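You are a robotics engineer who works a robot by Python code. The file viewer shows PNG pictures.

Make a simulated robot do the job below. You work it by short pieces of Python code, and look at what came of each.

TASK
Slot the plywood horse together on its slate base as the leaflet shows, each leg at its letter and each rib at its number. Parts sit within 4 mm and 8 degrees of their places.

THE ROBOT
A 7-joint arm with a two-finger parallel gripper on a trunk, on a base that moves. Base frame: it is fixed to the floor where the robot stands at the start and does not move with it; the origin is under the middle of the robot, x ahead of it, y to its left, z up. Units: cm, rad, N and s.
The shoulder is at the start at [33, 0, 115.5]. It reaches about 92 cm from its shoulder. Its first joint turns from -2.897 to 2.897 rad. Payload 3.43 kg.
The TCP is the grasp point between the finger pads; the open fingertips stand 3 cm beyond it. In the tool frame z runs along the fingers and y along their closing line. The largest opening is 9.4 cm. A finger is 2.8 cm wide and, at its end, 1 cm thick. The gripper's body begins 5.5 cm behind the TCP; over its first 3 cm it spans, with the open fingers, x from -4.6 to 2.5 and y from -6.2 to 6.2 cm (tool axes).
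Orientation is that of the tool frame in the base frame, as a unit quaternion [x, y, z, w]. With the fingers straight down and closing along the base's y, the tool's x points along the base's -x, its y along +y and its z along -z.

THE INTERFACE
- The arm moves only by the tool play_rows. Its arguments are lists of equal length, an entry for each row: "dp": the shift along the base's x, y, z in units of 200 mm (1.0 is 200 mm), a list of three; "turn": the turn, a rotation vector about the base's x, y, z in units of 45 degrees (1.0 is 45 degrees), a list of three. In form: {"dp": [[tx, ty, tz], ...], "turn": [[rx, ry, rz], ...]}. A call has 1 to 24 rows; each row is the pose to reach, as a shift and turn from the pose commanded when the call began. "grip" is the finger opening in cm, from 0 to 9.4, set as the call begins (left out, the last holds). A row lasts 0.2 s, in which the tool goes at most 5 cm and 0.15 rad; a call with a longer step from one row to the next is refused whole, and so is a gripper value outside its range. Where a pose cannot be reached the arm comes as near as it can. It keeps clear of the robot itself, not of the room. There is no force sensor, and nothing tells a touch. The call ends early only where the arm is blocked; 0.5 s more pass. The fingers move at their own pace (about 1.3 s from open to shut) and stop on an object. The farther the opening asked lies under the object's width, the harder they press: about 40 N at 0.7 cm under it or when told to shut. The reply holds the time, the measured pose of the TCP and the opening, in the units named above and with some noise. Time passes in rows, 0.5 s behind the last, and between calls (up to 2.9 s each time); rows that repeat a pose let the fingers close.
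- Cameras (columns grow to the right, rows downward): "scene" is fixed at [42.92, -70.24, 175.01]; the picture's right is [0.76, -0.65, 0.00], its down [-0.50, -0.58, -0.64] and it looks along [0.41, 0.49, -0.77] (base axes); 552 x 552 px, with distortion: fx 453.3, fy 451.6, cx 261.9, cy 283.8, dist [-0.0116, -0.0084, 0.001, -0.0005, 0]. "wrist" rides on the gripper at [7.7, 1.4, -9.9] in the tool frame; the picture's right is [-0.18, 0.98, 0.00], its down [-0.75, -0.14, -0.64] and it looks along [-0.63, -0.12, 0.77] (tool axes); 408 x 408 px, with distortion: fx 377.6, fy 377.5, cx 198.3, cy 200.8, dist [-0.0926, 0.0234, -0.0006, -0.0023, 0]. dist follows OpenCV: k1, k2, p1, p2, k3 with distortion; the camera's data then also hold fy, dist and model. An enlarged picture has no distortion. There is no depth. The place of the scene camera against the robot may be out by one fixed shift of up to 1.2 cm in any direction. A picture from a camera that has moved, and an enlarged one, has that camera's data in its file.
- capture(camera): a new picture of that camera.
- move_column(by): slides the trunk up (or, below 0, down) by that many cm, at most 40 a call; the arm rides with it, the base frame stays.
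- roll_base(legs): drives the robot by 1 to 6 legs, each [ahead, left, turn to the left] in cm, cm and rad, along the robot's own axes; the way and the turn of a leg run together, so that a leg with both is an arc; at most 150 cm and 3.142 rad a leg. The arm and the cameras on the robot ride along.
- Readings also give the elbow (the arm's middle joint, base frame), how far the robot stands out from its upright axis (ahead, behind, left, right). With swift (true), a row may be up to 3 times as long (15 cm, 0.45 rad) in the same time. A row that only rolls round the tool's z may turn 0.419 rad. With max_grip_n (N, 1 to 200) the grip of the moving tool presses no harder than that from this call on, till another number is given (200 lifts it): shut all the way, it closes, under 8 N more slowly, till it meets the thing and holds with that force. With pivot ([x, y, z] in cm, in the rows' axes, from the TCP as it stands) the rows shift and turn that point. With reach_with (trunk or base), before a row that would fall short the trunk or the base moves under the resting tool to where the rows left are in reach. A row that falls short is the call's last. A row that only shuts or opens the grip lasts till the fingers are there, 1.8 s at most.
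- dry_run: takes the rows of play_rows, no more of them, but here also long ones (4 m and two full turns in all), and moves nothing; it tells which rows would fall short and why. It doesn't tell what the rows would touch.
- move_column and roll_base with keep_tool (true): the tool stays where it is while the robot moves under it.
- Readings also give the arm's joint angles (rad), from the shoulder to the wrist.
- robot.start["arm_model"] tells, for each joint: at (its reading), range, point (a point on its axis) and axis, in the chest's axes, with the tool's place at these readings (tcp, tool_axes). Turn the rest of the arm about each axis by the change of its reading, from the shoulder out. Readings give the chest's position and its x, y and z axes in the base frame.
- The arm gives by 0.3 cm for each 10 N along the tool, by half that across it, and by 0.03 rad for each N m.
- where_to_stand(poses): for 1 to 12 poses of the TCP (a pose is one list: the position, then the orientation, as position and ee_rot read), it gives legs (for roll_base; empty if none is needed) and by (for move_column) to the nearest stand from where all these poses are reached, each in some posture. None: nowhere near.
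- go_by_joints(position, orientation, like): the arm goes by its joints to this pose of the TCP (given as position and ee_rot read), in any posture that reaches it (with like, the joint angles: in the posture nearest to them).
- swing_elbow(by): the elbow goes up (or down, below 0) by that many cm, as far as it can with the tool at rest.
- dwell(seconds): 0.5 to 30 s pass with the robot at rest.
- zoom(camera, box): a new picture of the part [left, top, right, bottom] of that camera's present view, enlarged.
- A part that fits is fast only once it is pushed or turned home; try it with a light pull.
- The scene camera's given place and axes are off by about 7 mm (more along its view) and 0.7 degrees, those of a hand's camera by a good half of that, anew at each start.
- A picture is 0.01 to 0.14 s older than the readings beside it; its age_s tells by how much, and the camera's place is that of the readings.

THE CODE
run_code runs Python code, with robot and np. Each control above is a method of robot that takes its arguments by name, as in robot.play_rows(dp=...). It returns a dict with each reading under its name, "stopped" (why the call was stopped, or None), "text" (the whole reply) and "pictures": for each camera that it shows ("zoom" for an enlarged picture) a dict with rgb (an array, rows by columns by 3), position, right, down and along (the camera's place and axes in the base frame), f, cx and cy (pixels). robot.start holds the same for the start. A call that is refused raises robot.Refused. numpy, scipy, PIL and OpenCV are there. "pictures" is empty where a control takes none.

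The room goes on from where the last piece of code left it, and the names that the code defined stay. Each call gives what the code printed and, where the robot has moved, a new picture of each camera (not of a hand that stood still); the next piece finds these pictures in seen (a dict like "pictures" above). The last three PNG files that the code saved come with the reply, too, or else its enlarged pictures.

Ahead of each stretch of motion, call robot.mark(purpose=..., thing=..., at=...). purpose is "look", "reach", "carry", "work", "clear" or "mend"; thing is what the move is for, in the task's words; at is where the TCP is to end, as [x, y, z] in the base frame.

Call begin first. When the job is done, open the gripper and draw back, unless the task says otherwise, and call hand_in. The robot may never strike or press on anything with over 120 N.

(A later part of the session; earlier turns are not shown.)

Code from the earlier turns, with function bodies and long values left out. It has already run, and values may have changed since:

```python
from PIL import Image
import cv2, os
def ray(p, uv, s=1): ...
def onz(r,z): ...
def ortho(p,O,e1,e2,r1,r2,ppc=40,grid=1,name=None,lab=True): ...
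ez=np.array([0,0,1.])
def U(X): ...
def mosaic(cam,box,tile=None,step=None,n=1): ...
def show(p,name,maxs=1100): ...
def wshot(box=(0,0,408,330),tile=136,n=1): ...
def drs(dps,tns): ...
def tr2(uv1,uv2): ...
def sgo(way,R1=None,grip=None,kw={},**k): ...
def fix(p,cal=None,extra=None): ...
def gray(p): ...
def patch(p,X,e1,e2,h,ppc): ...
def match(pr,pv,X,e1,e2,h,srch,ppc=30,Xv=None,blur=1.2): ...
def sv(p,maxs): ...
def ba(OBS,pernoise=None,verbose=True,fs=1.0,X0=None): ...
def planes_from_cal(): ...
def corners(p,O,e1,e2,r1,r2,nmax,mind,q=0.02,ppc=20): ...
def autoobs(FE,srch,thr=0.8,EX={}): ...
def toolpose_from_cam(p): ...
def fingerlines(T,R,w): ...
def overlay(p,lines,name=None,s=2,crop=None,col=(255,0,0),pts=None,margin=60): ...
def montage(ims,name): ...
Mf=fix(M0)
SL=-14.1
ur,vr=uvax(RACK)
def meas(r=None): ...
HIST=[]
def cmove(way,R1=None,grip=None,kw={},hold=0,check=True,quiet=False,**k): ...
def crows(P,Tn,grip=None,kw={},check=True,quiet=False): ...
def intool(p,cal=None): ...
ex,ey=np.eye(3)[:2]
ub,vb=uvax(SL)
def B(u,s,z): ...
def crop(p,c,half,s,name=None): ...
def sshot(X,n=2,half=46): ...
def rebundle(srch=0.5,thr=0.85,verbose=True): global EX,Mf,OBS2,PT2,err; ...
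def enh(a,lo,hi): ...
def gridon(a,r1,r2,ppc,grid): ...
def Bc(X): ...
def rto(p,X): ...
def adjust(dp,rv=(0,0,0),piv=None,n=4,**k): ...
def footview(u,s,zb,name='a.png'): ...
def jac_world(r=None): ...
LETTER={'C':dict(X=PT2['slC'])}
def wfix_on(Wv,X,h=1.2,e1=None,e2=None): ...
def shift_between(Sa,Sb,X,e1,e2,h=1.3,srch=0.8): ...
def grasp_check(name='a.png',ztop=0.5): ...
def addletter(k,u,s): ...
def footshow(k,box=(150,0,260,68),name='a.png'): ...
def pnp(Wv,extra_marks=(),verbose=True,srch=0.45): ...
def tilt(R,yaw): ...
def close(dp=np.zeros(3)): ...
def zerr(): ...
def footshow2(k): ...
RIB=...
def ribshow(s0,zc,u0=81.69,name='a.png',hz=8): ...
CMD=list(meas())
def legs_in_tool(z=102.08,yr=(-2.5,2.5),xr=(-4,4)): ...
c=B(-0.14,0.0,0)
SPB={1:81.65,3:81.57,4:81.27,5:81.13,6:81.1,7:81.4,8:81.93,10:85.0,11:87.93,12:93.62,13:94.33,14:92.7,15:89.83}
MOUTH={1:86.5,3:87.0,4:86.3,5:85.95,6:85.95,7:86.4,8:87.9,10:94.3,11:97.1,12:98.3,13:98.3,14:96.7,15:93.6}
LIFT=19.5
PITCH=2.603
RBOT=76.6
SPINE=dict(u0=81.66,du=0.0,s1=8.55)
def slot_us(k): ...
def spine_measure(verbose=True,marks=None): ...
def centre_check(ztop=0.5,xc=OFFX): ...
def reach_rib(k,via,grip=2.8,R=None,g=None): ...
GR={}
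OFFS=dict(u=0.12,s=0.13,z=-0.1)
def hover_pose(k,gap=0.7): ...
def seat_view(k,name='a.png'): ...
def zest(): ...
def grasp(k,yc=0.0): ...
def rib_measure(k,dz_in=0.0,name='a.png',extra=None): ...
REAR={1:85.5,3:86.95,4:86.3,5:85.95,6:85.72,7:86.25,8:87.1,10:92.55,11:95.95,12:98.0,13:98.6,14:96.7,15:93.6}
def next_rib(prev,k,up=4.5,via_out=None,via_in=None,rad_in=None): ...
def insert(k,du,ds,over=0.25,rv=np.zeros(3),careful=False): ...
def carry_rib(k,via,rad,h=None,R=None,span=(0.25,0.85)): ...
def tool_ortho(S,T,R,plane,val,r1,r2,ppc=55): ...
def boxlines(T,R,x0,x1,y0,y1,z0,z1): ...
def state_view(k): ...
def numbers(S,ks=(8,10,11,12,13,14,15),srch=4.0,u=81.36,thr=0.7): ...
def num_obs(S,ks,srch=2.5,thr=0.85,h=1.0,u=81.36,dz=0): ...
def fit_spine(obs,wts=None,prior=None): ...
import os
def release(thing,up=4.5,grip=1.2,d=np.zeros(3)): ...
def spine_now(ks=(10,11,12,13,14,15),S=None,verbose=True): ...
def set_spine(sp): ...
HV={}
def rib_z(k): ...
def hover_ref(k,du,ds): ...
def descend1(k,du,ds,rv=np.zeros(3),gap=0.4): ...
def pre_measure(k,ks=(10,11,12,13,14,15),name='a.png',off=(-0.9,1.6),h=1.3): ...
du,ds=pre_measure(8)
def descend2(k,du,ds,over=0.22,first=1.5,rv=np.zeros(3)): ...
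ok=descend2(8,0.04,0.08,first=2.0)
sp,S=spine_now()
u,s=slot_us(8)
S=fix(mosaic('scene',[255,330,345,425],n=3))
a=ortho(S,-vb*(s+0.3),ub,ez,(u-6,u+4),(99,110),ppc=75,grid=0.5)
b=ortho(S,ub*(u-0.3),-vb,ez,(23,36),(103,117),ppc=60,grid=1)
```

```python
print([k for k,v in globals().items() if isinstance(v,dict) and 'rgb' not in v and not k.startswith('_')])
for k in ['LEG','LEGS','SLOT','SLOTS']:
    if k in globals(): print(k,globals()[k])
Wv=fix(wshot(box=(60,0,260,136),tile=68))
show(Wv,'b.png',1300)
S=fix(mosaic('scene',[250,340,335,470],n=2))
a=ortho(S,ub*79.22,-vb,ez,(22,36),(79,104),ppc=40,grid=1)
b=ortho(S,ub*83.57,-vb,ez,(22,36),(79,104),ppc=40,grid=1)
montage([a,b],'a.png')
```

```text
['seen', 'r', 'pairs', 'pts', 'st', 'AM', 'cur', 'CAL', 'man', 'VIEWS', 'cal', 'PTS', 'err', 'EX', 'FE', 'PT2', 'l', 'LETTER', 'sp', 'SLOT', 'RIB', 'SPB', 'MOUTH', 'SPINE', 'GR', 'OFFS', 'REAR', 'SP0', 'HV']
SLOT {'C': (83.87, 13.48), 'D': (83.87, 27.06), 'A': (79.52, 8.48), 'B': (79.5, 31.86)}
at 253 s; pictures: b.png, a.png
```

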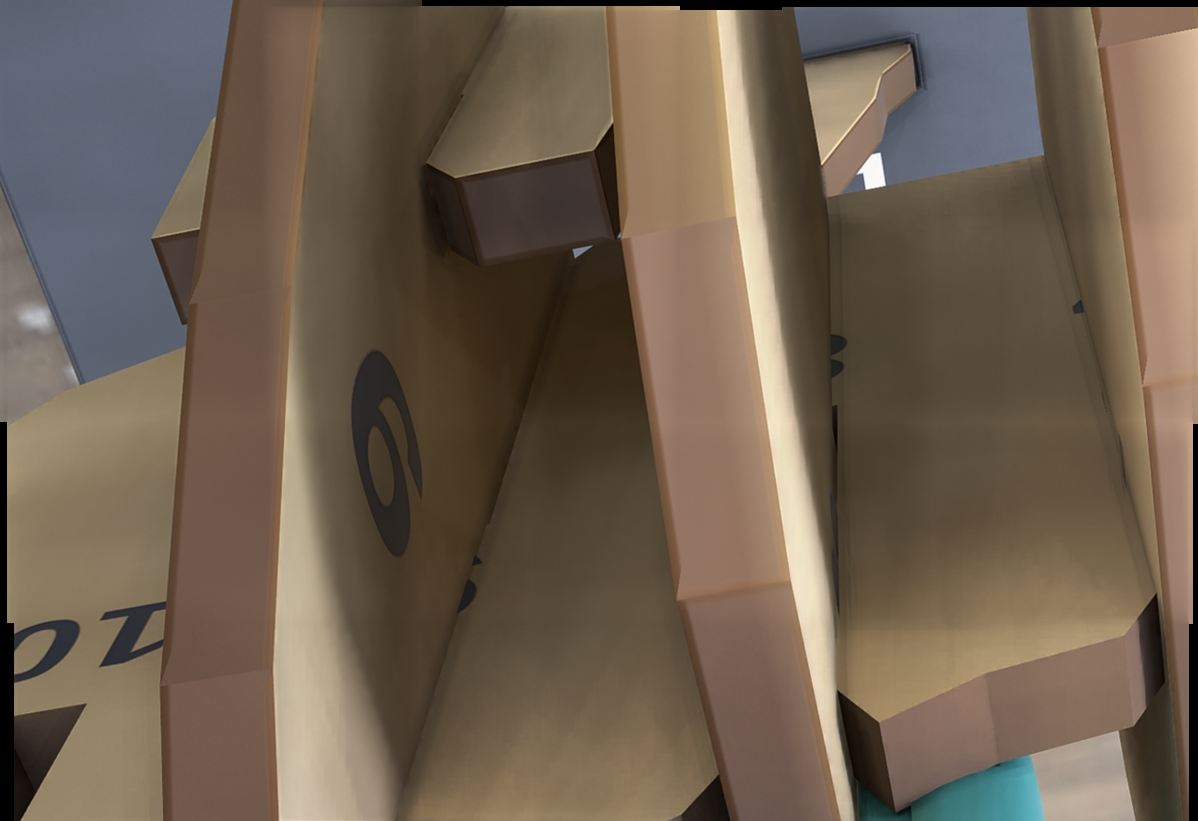

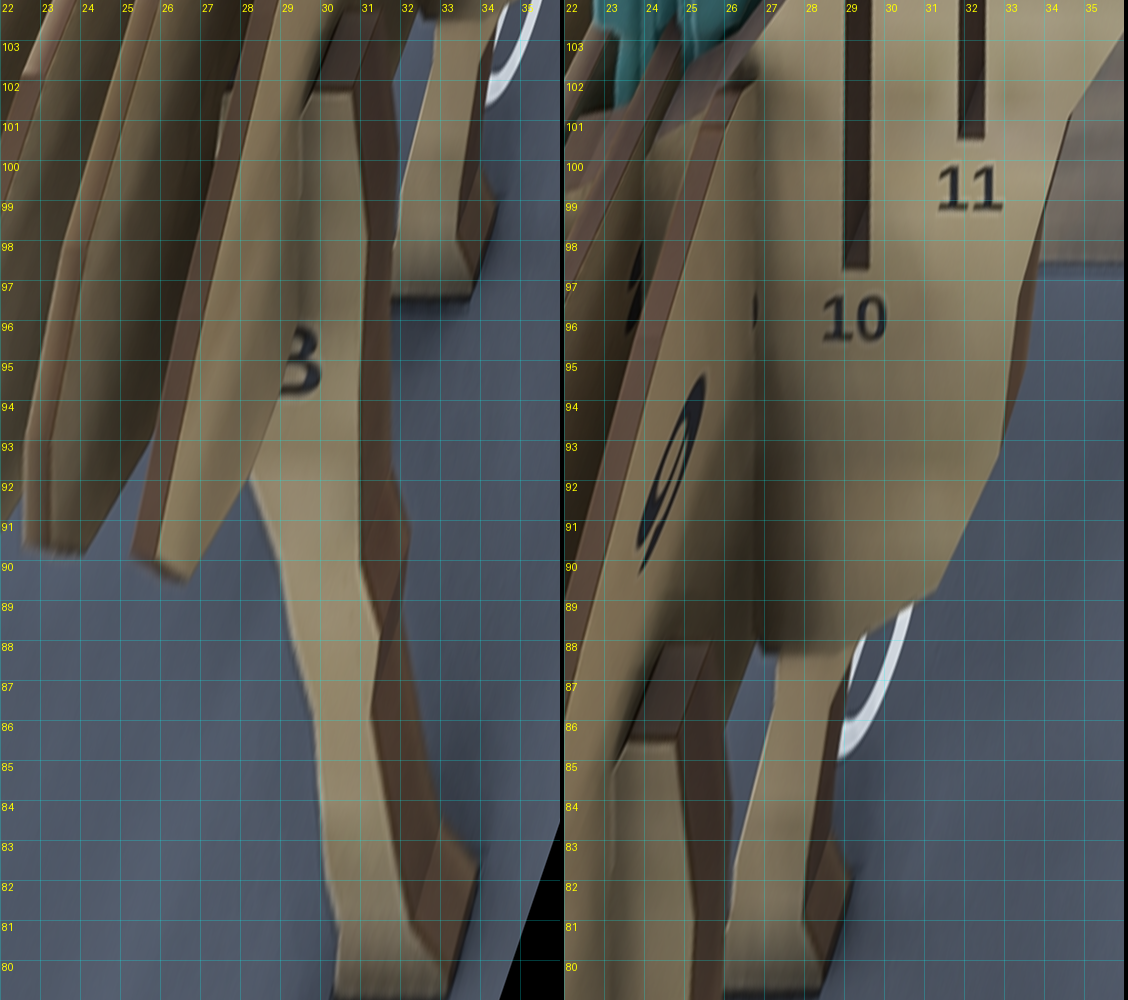

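```python
print(LETTER if len(str(LETTER))<600 else list(LETTER.keys()))
print(RIB)
show(Mf,'b.png',1400)
a=ortho(Mf,ur*(75.73-0.3),-vr,ez,(-56,2),(75,104),ppc=25,grid=2)
montage([a],'a.png')
```

```text
{'C': {'X': array([ 79.887, -34.114,  79.436])}, 'D': {'X': array([ 76.674, -47.149,  79.436])}, 'A': {'X': array([ 73.107, -27.076,  79.436])}, 'B': {'X': array([ 67.406, -49.771,  79.436])}}
{13: (75.73, 50.07, 80.47, 84.36, 2.3), 12: (75.73, 42.08, 81.18, 85.76, 2.2), 15: (75.73, 34.1, 79.75, 82.92, 1.6), 14: (75.73, 26.1, 80.28, 83.95, 2.0), 1: (75.73, 18.1, 81.1, 85.45, 3.5), 6: (85.23, 48.83, 81.35, 86.05, 4.7), 5: (85.23, 38.63, 81.4, 86.15, 4.5), 7: (85.23, 28.47, 81.62, 86.67, 4.7), 4: (85.23, 18.48, 81.55, 86.42, 4.3), 3: (85.23, 8.68, 81.83, 87.05, 4.5), 8: (94.73, 48.95, 82.1, 87.7, 4.7), 2: (94.73, 38.8, 80.1, 87.13, 4.6), 11: (94.73, 29.65, 85.1, 93.62, 3.0), 9: (94.73, 20.5, 80.1, 90.0, 4.7), 10: (94.73, 10.78, 84.9, 93.28, 4.0)}
at 253 s; pictures: b.png, a.png
```

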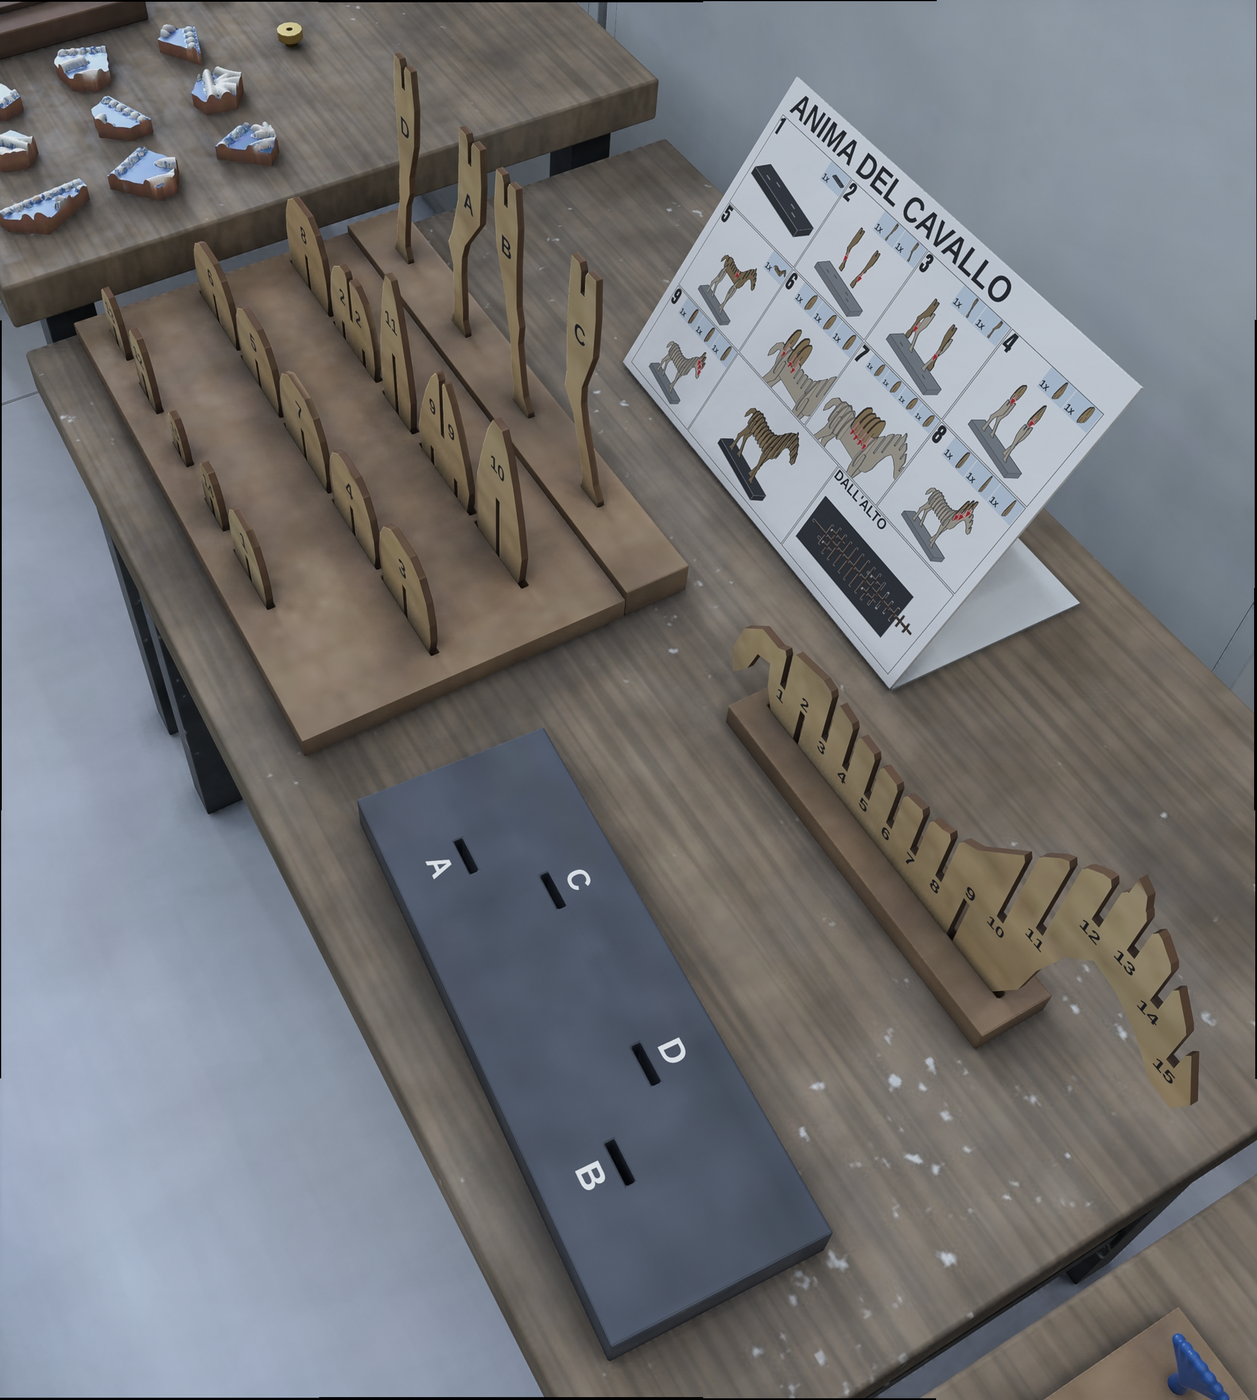

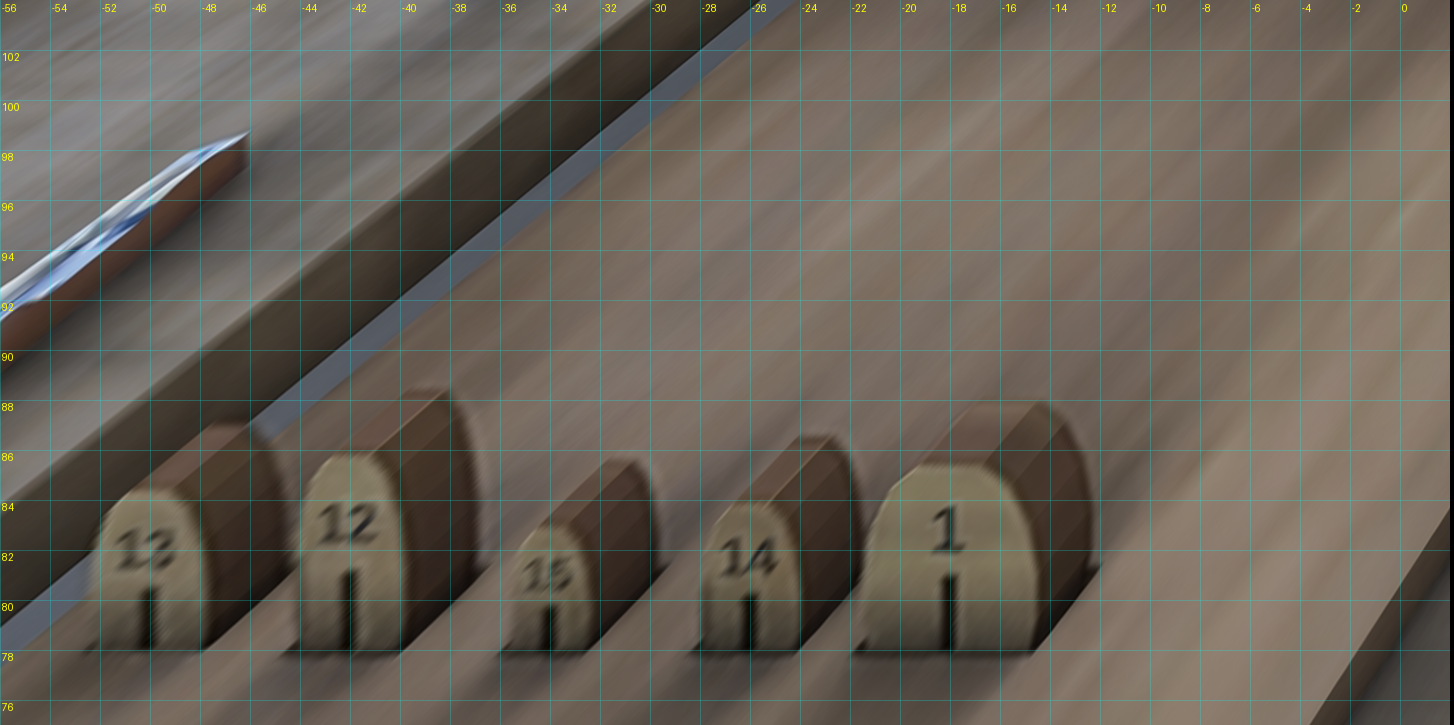

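```python
# the legs' plane: find from the foot of leg B in the start picture
sc_=1400/max(Mf['rgb'].shape[:2])
for nm,px in [('D',(403,262)),('B',(524,415))]:
    o,d=ray(Mf,np.array(px)/sc_) if 'ray' in globals() else None
    print(nm,[U(onz((o,np.ravel(d)),z)).round(2) for z in (78.0,78.5,79.0)])
a=ortho(Mf,ur*(104.2-0.3),-vr,ez,(-56,-10),(76,104),ppc=34,grid=1)
montage([a],'a.png')
b=ortho(Mf,ur*(105.55),-vr,ez,(24,42),(76,96),ppc=50,grid=1)
c=ortho(Mf,ur*(94.73-0.3),-vr,ez,(-55,-43),(76,90),ppc=60,grid=1)
montage([b,c],'b.png')
```

```text
Traceback (most recent call last):
  File "code120", line 6, in <module>
    print(nm,[U(onz((o,np.ravel(d)),z)).round(2) for z in (78.0,78.5,79.0)])
              ^^^^^^^^^^^^^^^^^^^^^^^^^^^^^^^
AttributeError: 'tuple' object has no attribute 'round'. Did you mean: 'count'?
at 253 s; pictures: none, as the robot has not moved
```

```python
for nm,px in [('D',(403,262)),('B',(524,415))]:
    o,d=ray(Mf,np.array(px)/sc_)
    print(nm,[np.round(U(onz((o,np.ravel(d)),z)),2) for z in (78.0,78.5,79.0,79.5)])
a=ortho(Mf,ur*(105.55),-vr,ez,(-56,-10),(76,104),ppc=34,grid=1)
montage([a],'a.png')
b=ortho(Mf,ur*(105.55),-vr,ez,(24,42),(76,96),ppc=50,grid=1)
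c=ortho(Mf,ur*(94.73-0.3),-vr,ez,(-55,-43),(76,90),ppc=60,grid=1)
montage([b,c],'b.png')
```

```text
D [array([104.11,  48.33]), array([103.86,  47.77]), array([103.61,  47.21]), array([103.37,  46.65])]
B [array([104.28,  24.08]), array([104.03,  23.64]), array([103.78,  23.2 ]), array([103.54,  22.76])]
at 253 s; pictures: a.png, b.png
```

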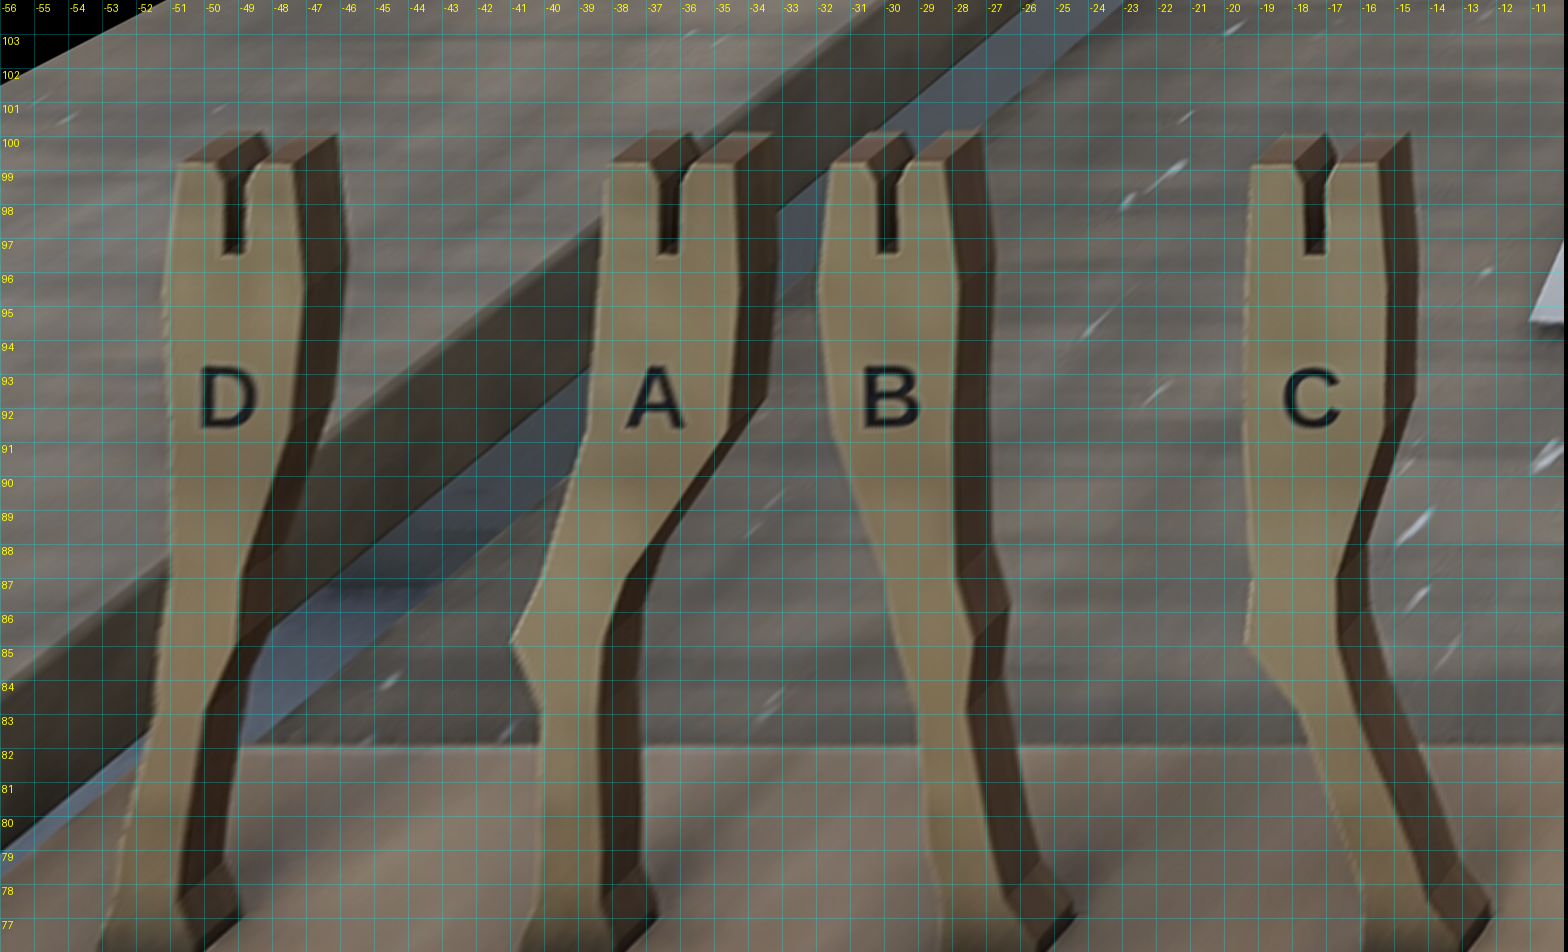

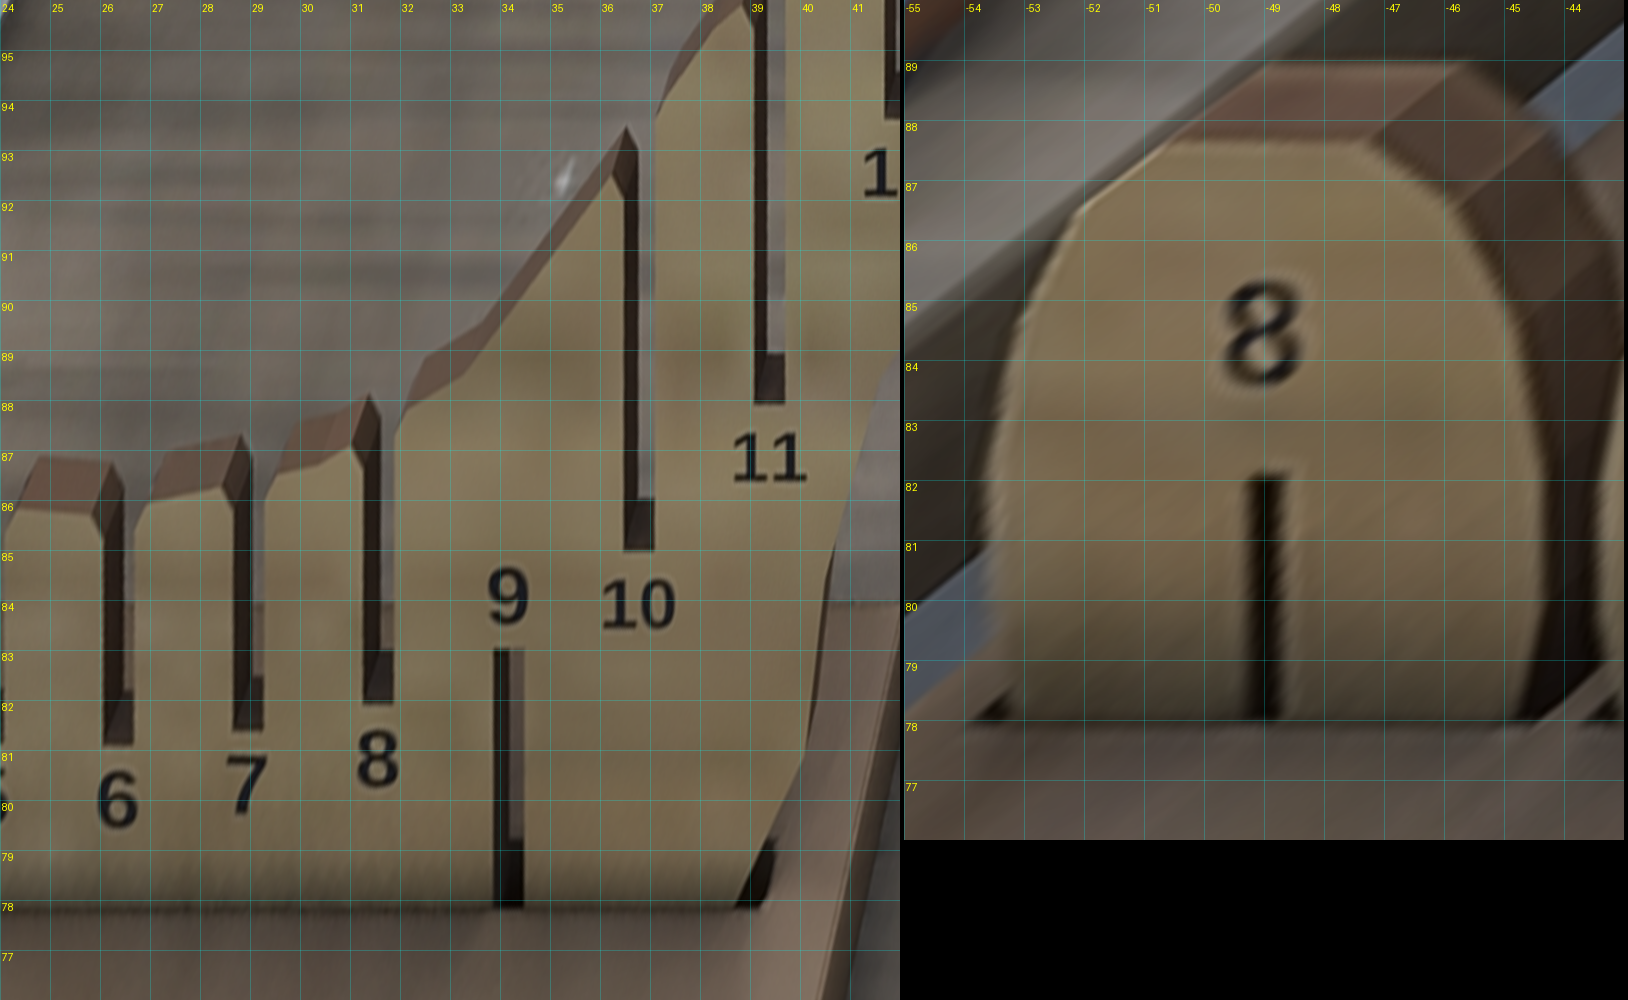

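```python
robot.mark(purpose='work',thing='rib 8',at=(CMD[0]+B(0,-0.15,-0.1)).tolist())
adjust(B(0,-0.18,-0.1),rv=0.007*ub-0.006*vb,piv=B(81.66,26.7,102),n=3)
print(Bc(meas()[0]),tilt(meas()[1],180+SL),zerr())
sp,S=spine_now(); set_spine(sp); u,s=slot_us(8)
S=fix(mosaic('scene',[255,330,345,425],n=3))
a=ortho(S,-vb*(s+0.3),ub,ez,(u-6,u+4),(99,110),ppc=75,grid=0.5)
montage([a],'a.png')
```

```text
t 253.3 n 3 cmd [ 74.372 -45.994 107.404] err [-0.17 -0.15  0.58] rot mrad [-12.2  14.1  -0.5] w 0.47 q [ 0.26  1.37  1.72  1.77 -1.35 -1.46 -1.81] chest z 140.44
[ 83.21   26.681 107.984] [-0.008  0.007 -0.   ] 0.5800937858361408
spine at numbers: {10: (81.56, 8.44), 11: (81.55, 8.45), 12: (81.54, 8.46), 13: (81.53, 8.45), 14: (81.53, 8.44), 15: (81.51, 8.43)}
rigid [-0.033  0.034 -0.16   0.002  0.001 -0.003]
{'u0': 81.57986704110934, 'du': -0.003191311486413873, 's1': 8.446912071566086}
at 253 s; pictures: scene, wrist, a.png
```

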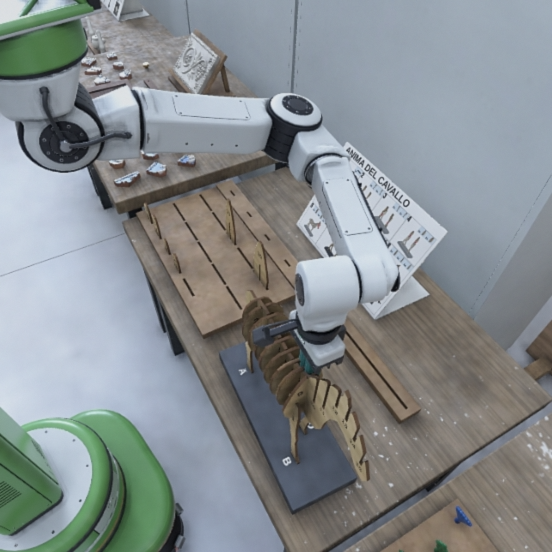

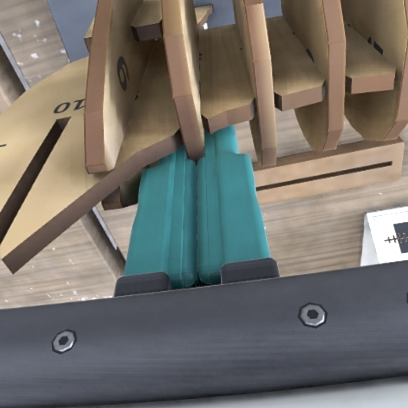

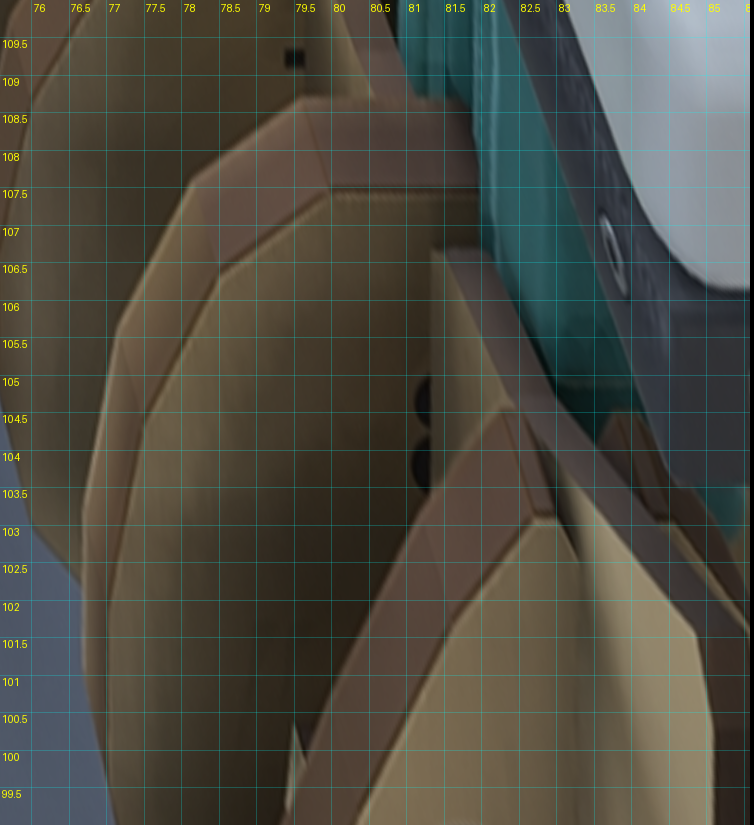

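```python
robot.mark(purpose='work',thing='rib 8',at=(CMD[0]+B(0.35,0.05,0.75)).tolist())
rv=-0.007*ub
crows([B(0,0,0.35),B(0.02,0.03,0.55),B(0.05,0.05,0.6),B(0.1,0.05,0.65),B(0.25,0.05,0.72),B(0.35,0.05,0.75)],[rv*0.5]+[rv]*5,grip=1.2)
print(Bc(meas()[0]),tilt(meas()[1],180+SL),zerr())
sp,S=spine_now(); set_spine(sp); u,s=slot_us(8)
S=fix(mosaic('scene',[255,330,345,425],n=3))
a=ortho(S,-vb*(s+0.3),ub,ez,(u-6,u+4),(99,110),ppc=75,grid=0.5)
montage([a],'a.png')
```

```text
t 254.8 n 6 cmd [ 74.7   -46.127 108.154] err [-0.13 -0.01 -0.11] rot mrad [-4.9  4.9 -0.3] w 1.14 q [ 0.25  1.37  1.71  1.77 -1.34 -1.47 -1.8 ] chest z 140.42
[ 83.562  26.581 108.041] [-0.006 -0.    -0.   ] -0.11332332324847982
spine at numbers: {10: (81.91, 8.68), 11: (81.92, 8.7), 12: (81.95, 8.72), 13: (81.94, 8.71), 14: (81.92, 8.7), 15: (81.89, 8.69)}
rigid [ 0.302  0.283 -0.112  0.003  0.008 -0.003]
{'u0': 81.94368217296457, 'du': -0.0015832952886618056, 's1': 8.696647485356547}
at 255 s; pictures: scene, wrist, a.png
```

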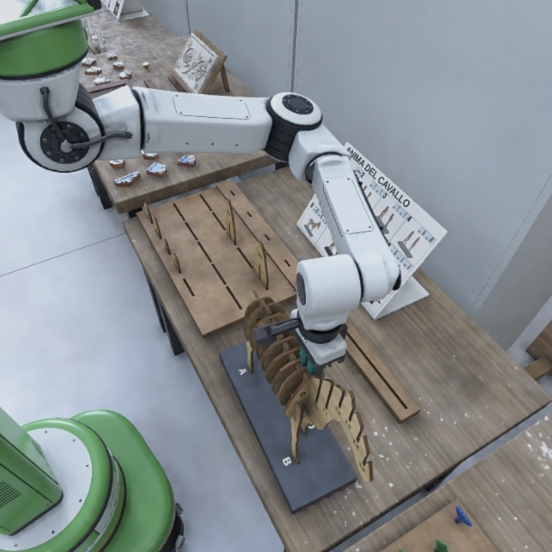

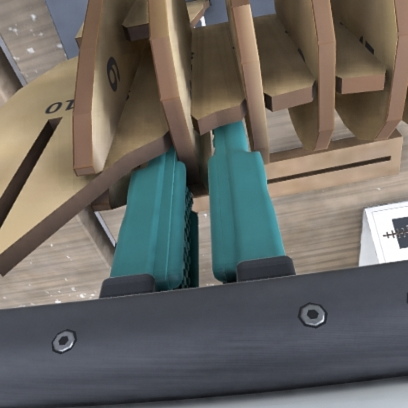

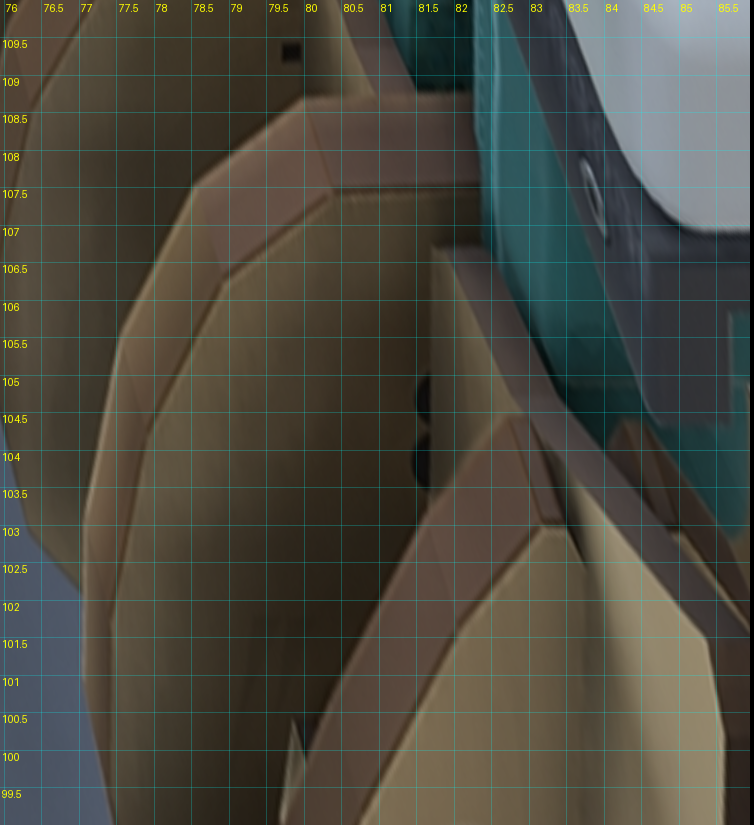

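```python
robot.mark(purpose='work',thing='rib 8',at=(CMD[0]+B(0.4,0,0.05)).tolist())
adjust(B(0.4,0.0,0.05),n=2)
print(Bc(meas()[0]),tilt(meas()[1],180+SL),zerr())
sp,S=spine_now(); set_spine(sp); u,s=slot_us(8)
S=fix(mosaic('scene',[255,330,345,425],n=3))
a=ortho(S,-vb*(s+0.3),ub,ez,(u-6,u+4),(99,110),ppc=75,grid=0.5)
Wv=fix(wshot(box=(80,90,290,240),tile=68)); show(Wv,'b.png',900)
montage([a,np.array(Image.open('b.png'))],'a.png'); os.remove('b.png')
```

```text
t 255.5 n 2 cmd [ 75.088 -46.225 108.204] err [-0.15 -0.03 -0.04] rot mrad [-5.   5.8 -1.2] w 1.19 q [ 0.25  1.37  1.71  1.76 -1.35 -1.47 -1.79] chest z 140.43
[ 83.954  26.609 108.165] [-0.006  0.    -0.001] -0.03925122146274873
skip 10 0.73
skip 11 0.69
skip 12 0.33
skip 14 0.29
skip 15 0.36
spine at numbers: {13: (82.2, 6.37)}
{'u0': 82.21846219413672, 'du': -0.0015832952886618056, 's1': 6.366311177367244}
at 256 s; pictures: scene, wrist, a.png
```

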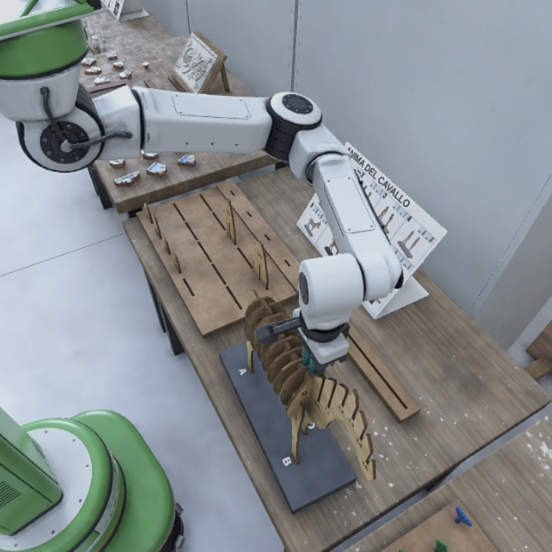

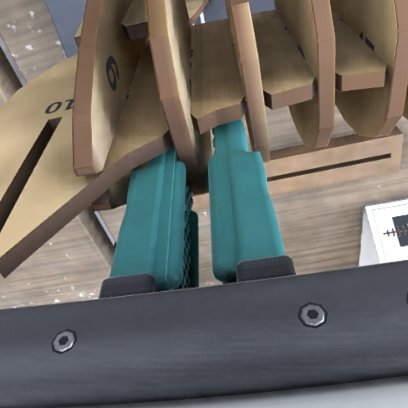

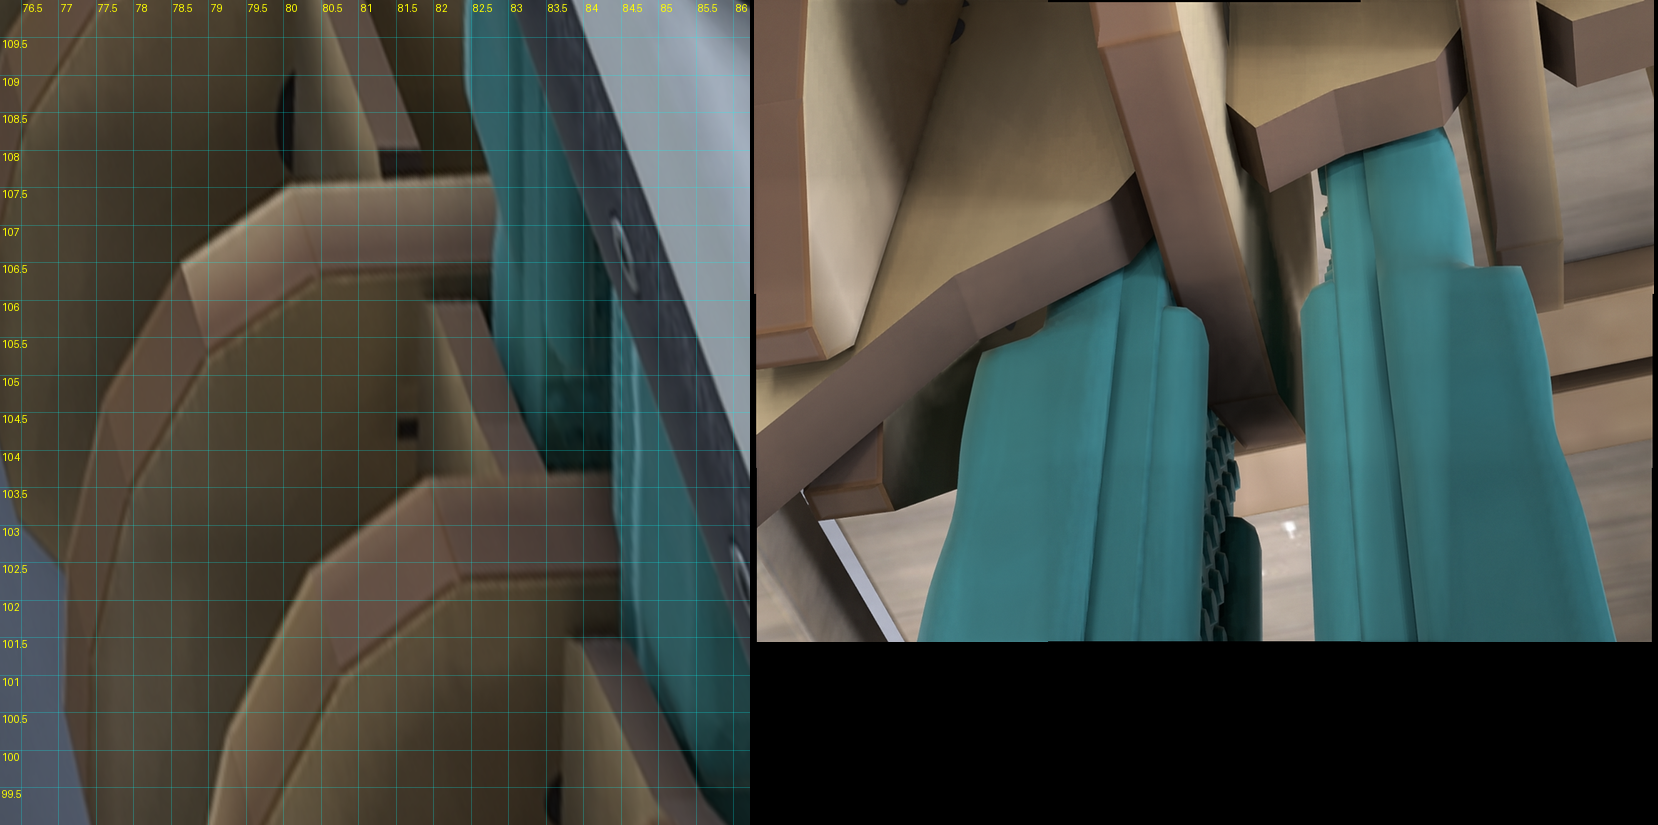

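```python
SPINE.update(u0=81.67,du=-0.003,s1=8.41)
ob=num_obs(fix(mosaic('scene',[240,290,375,490])),[10,11,12,13,14,15],srch=1.5,u=82.05); print(fit_spine(ob)[0].round(3))
Wr=wshot(box=(60,60,300,310),tile=68); q=intool(Wr)
print(q['position'])
a=ortho(q,ex*1.4,-ey,-ez,(-3,4),(-3.5,6),ppc=100,grid=0.5)
b=ortho(q,ex*1.7,-ey,-ez,(-3,4),(-3.5,6),ppc=100,grid=0.5)
montage([a,b],'a.png')
```

```text
[ 0.551  0.291 -0.107  0.004  0.02   0.006]
[ 8.038  1.291 -9.83 ]
at 256 s; pictures: a.png
```

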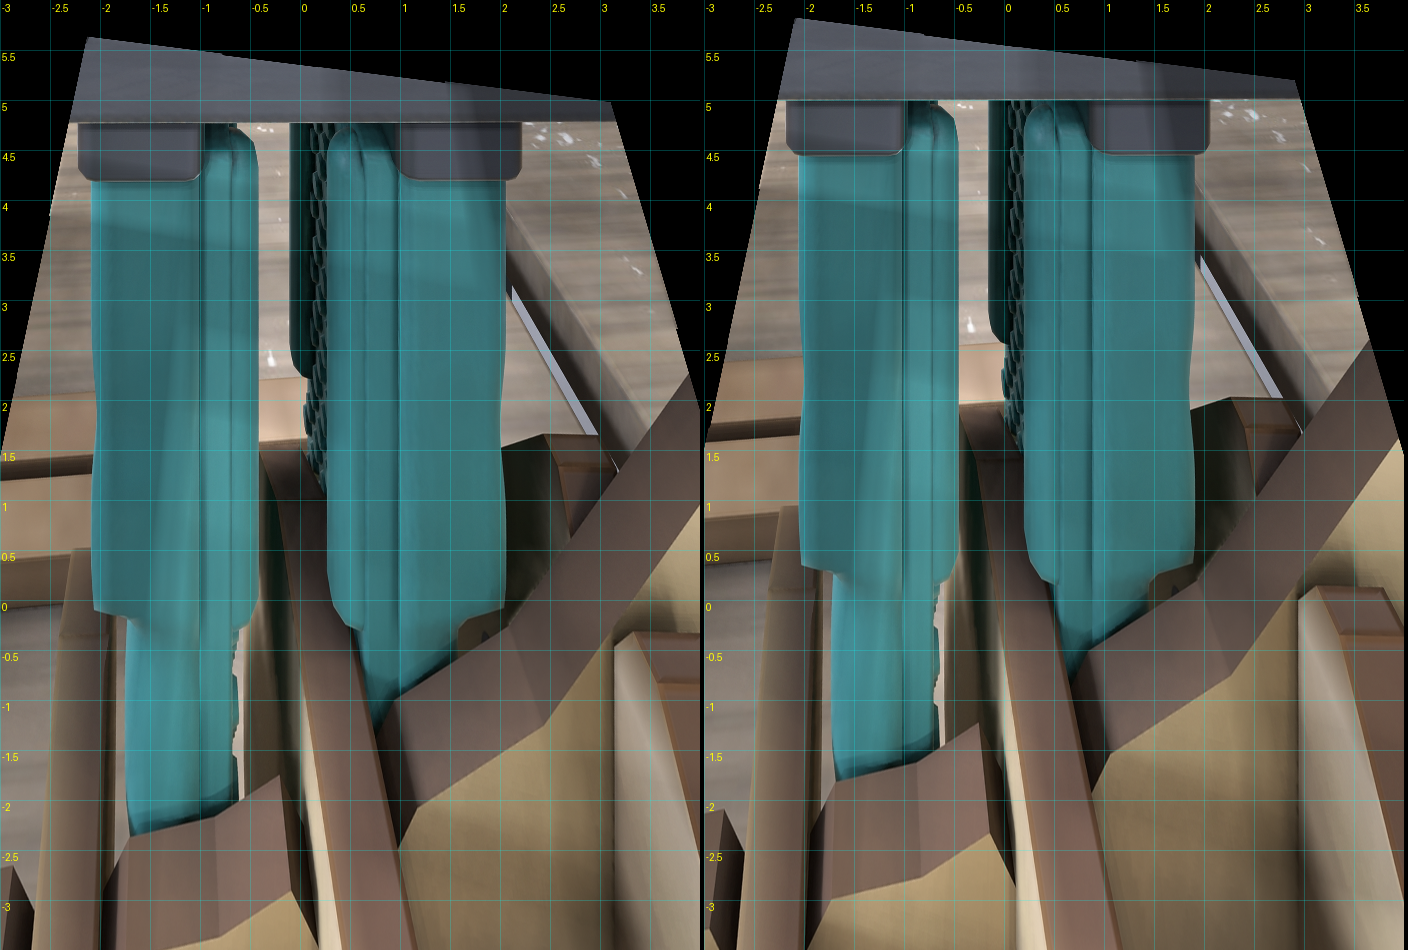

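```python
robot.mark(purpose='mend',thing='rib 8',at=(CMD[0]+B(-0.05,0,0.5)).tolist())
crows([B(-0.1,0,0.2),B(-0.2,0,0.42),B(-0.2,0,0.55)],np.zeros((3,3)))
print(Bc(meas()[0]),tilt(meas()[1],180+SL),zerr())
def spine_now(ks=(10,11,12,13,14,15),S=None,verbose=True):
    S=S or fix(mosaic('scene',[240,290,375,490])); best=[]
    import io,contextlib
    for u_ in (81.36,81.9,80.8):
        with contextlib.redirect_stdout(io.StringIO()): ob=num_obs(S,ks,srch=1.3,u=u_,thr=0.88)
        if len(ob)>len(best): best=ob
        if len(best)==len(ks): break
    out={}
    for k,X,o,r,c in best:
        P=Bc(onz(r,X[2])); out[k]=(P[0]+0.3,P[1])
    if verbose: print('spine at numbers:',{k:(round(float(a),2),round(float(b-PITCH*(k-1)),2)) for k,(a,b) in out.items()})
    if len(best)>=4 and verbose: print('rigid',fit_spine(best)[0].round(3))
    return out,S
sp,S=spine_now()
if len(sp)>=4: set_spine(sp)
u,s=slot_us(8)
S=fix(mosaic('scene',[255,330,345,425],n=3))
a=ortho(S,-vb*(s+0.3),ub,ez,(u-6,u+4),(99,110),ppc=75,grid=0.5)
Wr=wshot(box=(60,60,300,240),tile=68); q=intool(Wr)
b=ortho(q,ex*1.4,-ey,-ez,(-3,4),(-5,3),ppc=100,grid=0.5)
montage([a,b],'a.png')
```

```text
t 256.5 n 3 cmd [ 74.894 -46.176 108.754] err [-0.02 -0.05 -0.01] rot mrad [-0.1  0.1 -0.9] w 1.19 q [ 0.26  1.38  1.7   1.76 -1.35 -1.48 -1.8 ] chest z 140.43
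[ 83.876  26.592 108.744] [-0.    -0.004 -0.001] -0.010488548276725851
spine at numbers: {10: (81.7, 8.41), 11: (81.69, 8.41), 12: (81.68, 8.41), 13: (81.68, 8.4), 14: (81.68, 8.39), 15: (81.68, 8.39)}
rigid [ 0.088  0.007 -0.147  0.    -0.001 -0.   ]
{'u0': 81.7007083745072, 'du': -0.0011694127403155043, 's1': 8.40260625758637}
at 257 s; pictures: scene, wrist, a.png
```

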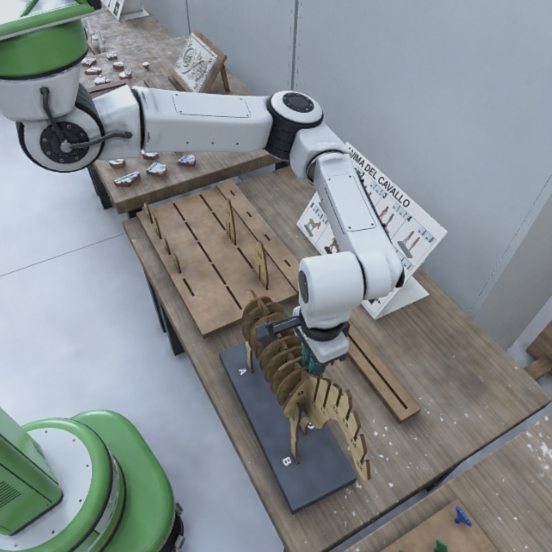

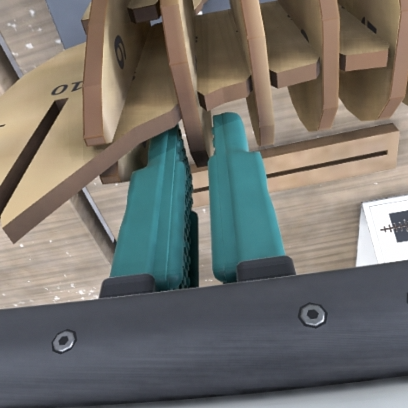

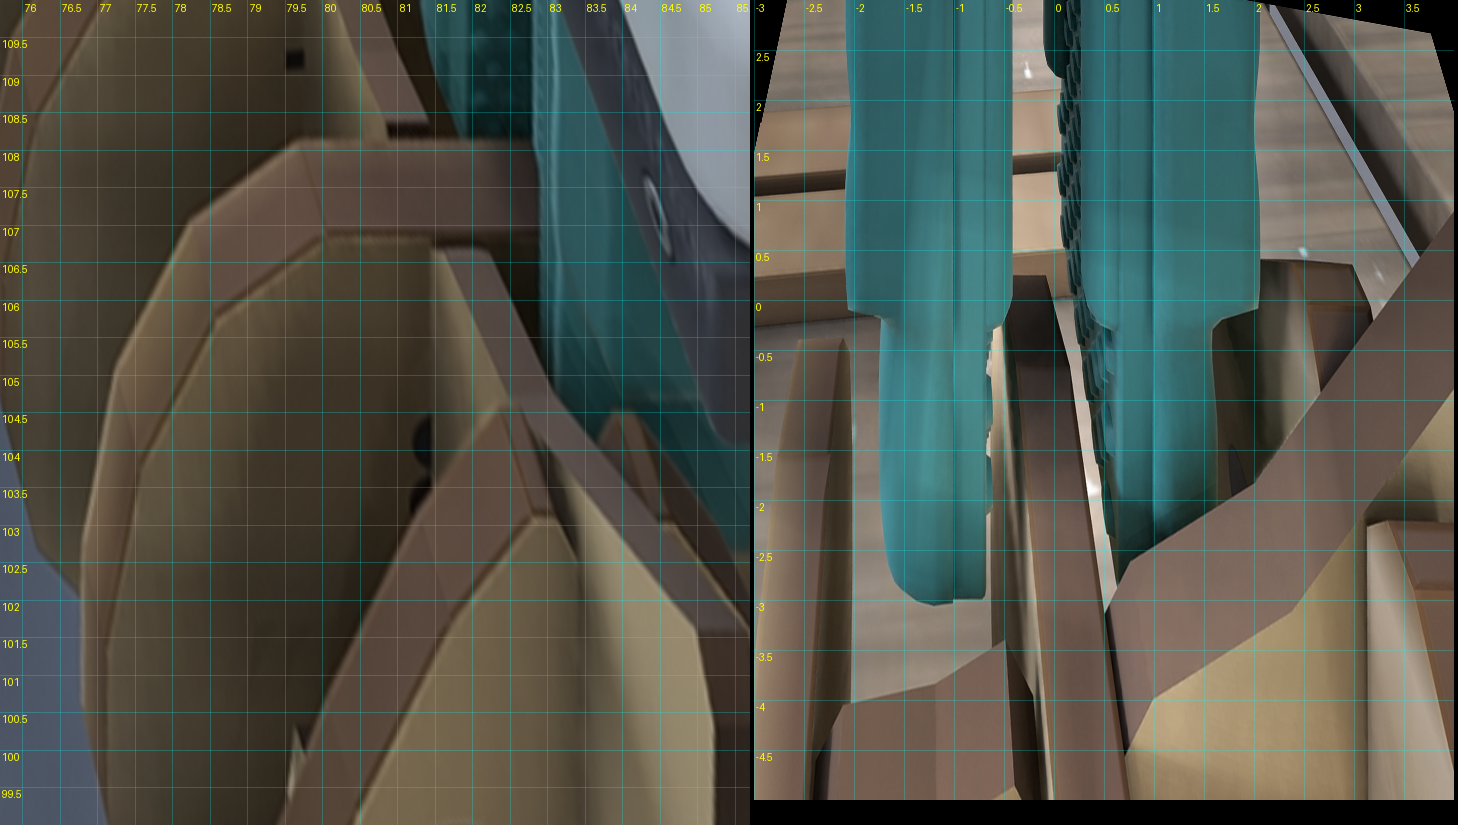

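```python
SR2=fix(mosaic('scene',[135,170,290,300],n=3))
a=ortho(SR2,ur*(94.73-0.3),-vr,ez,(-16.3,-5.3),(76,95),ppc=50,grid=1)
b=ortho(SR2,ur*(94.73-0.3),-vr,ez,(-34.2,-24.2),(76,95),ppc=50,grid=1)
montage([a,b],'a.png')
ims=[ortho(SR2,ur*(75.73-0.3),-vr,ez,(-RIB[k][1]-3,-RIB[k][1]+3),(76,87),ppc=65,grid=1) for k in (12,13,14,15)]
montage(ims,'b.png')
c=ortho(Mf,ur*(105.55),-vr,ez,(32,53),(80,102),ppc=50,grid=1); montage([c],'c.png')
```

```text
at 257 s; pictures: a.png, b.png, c.png
```

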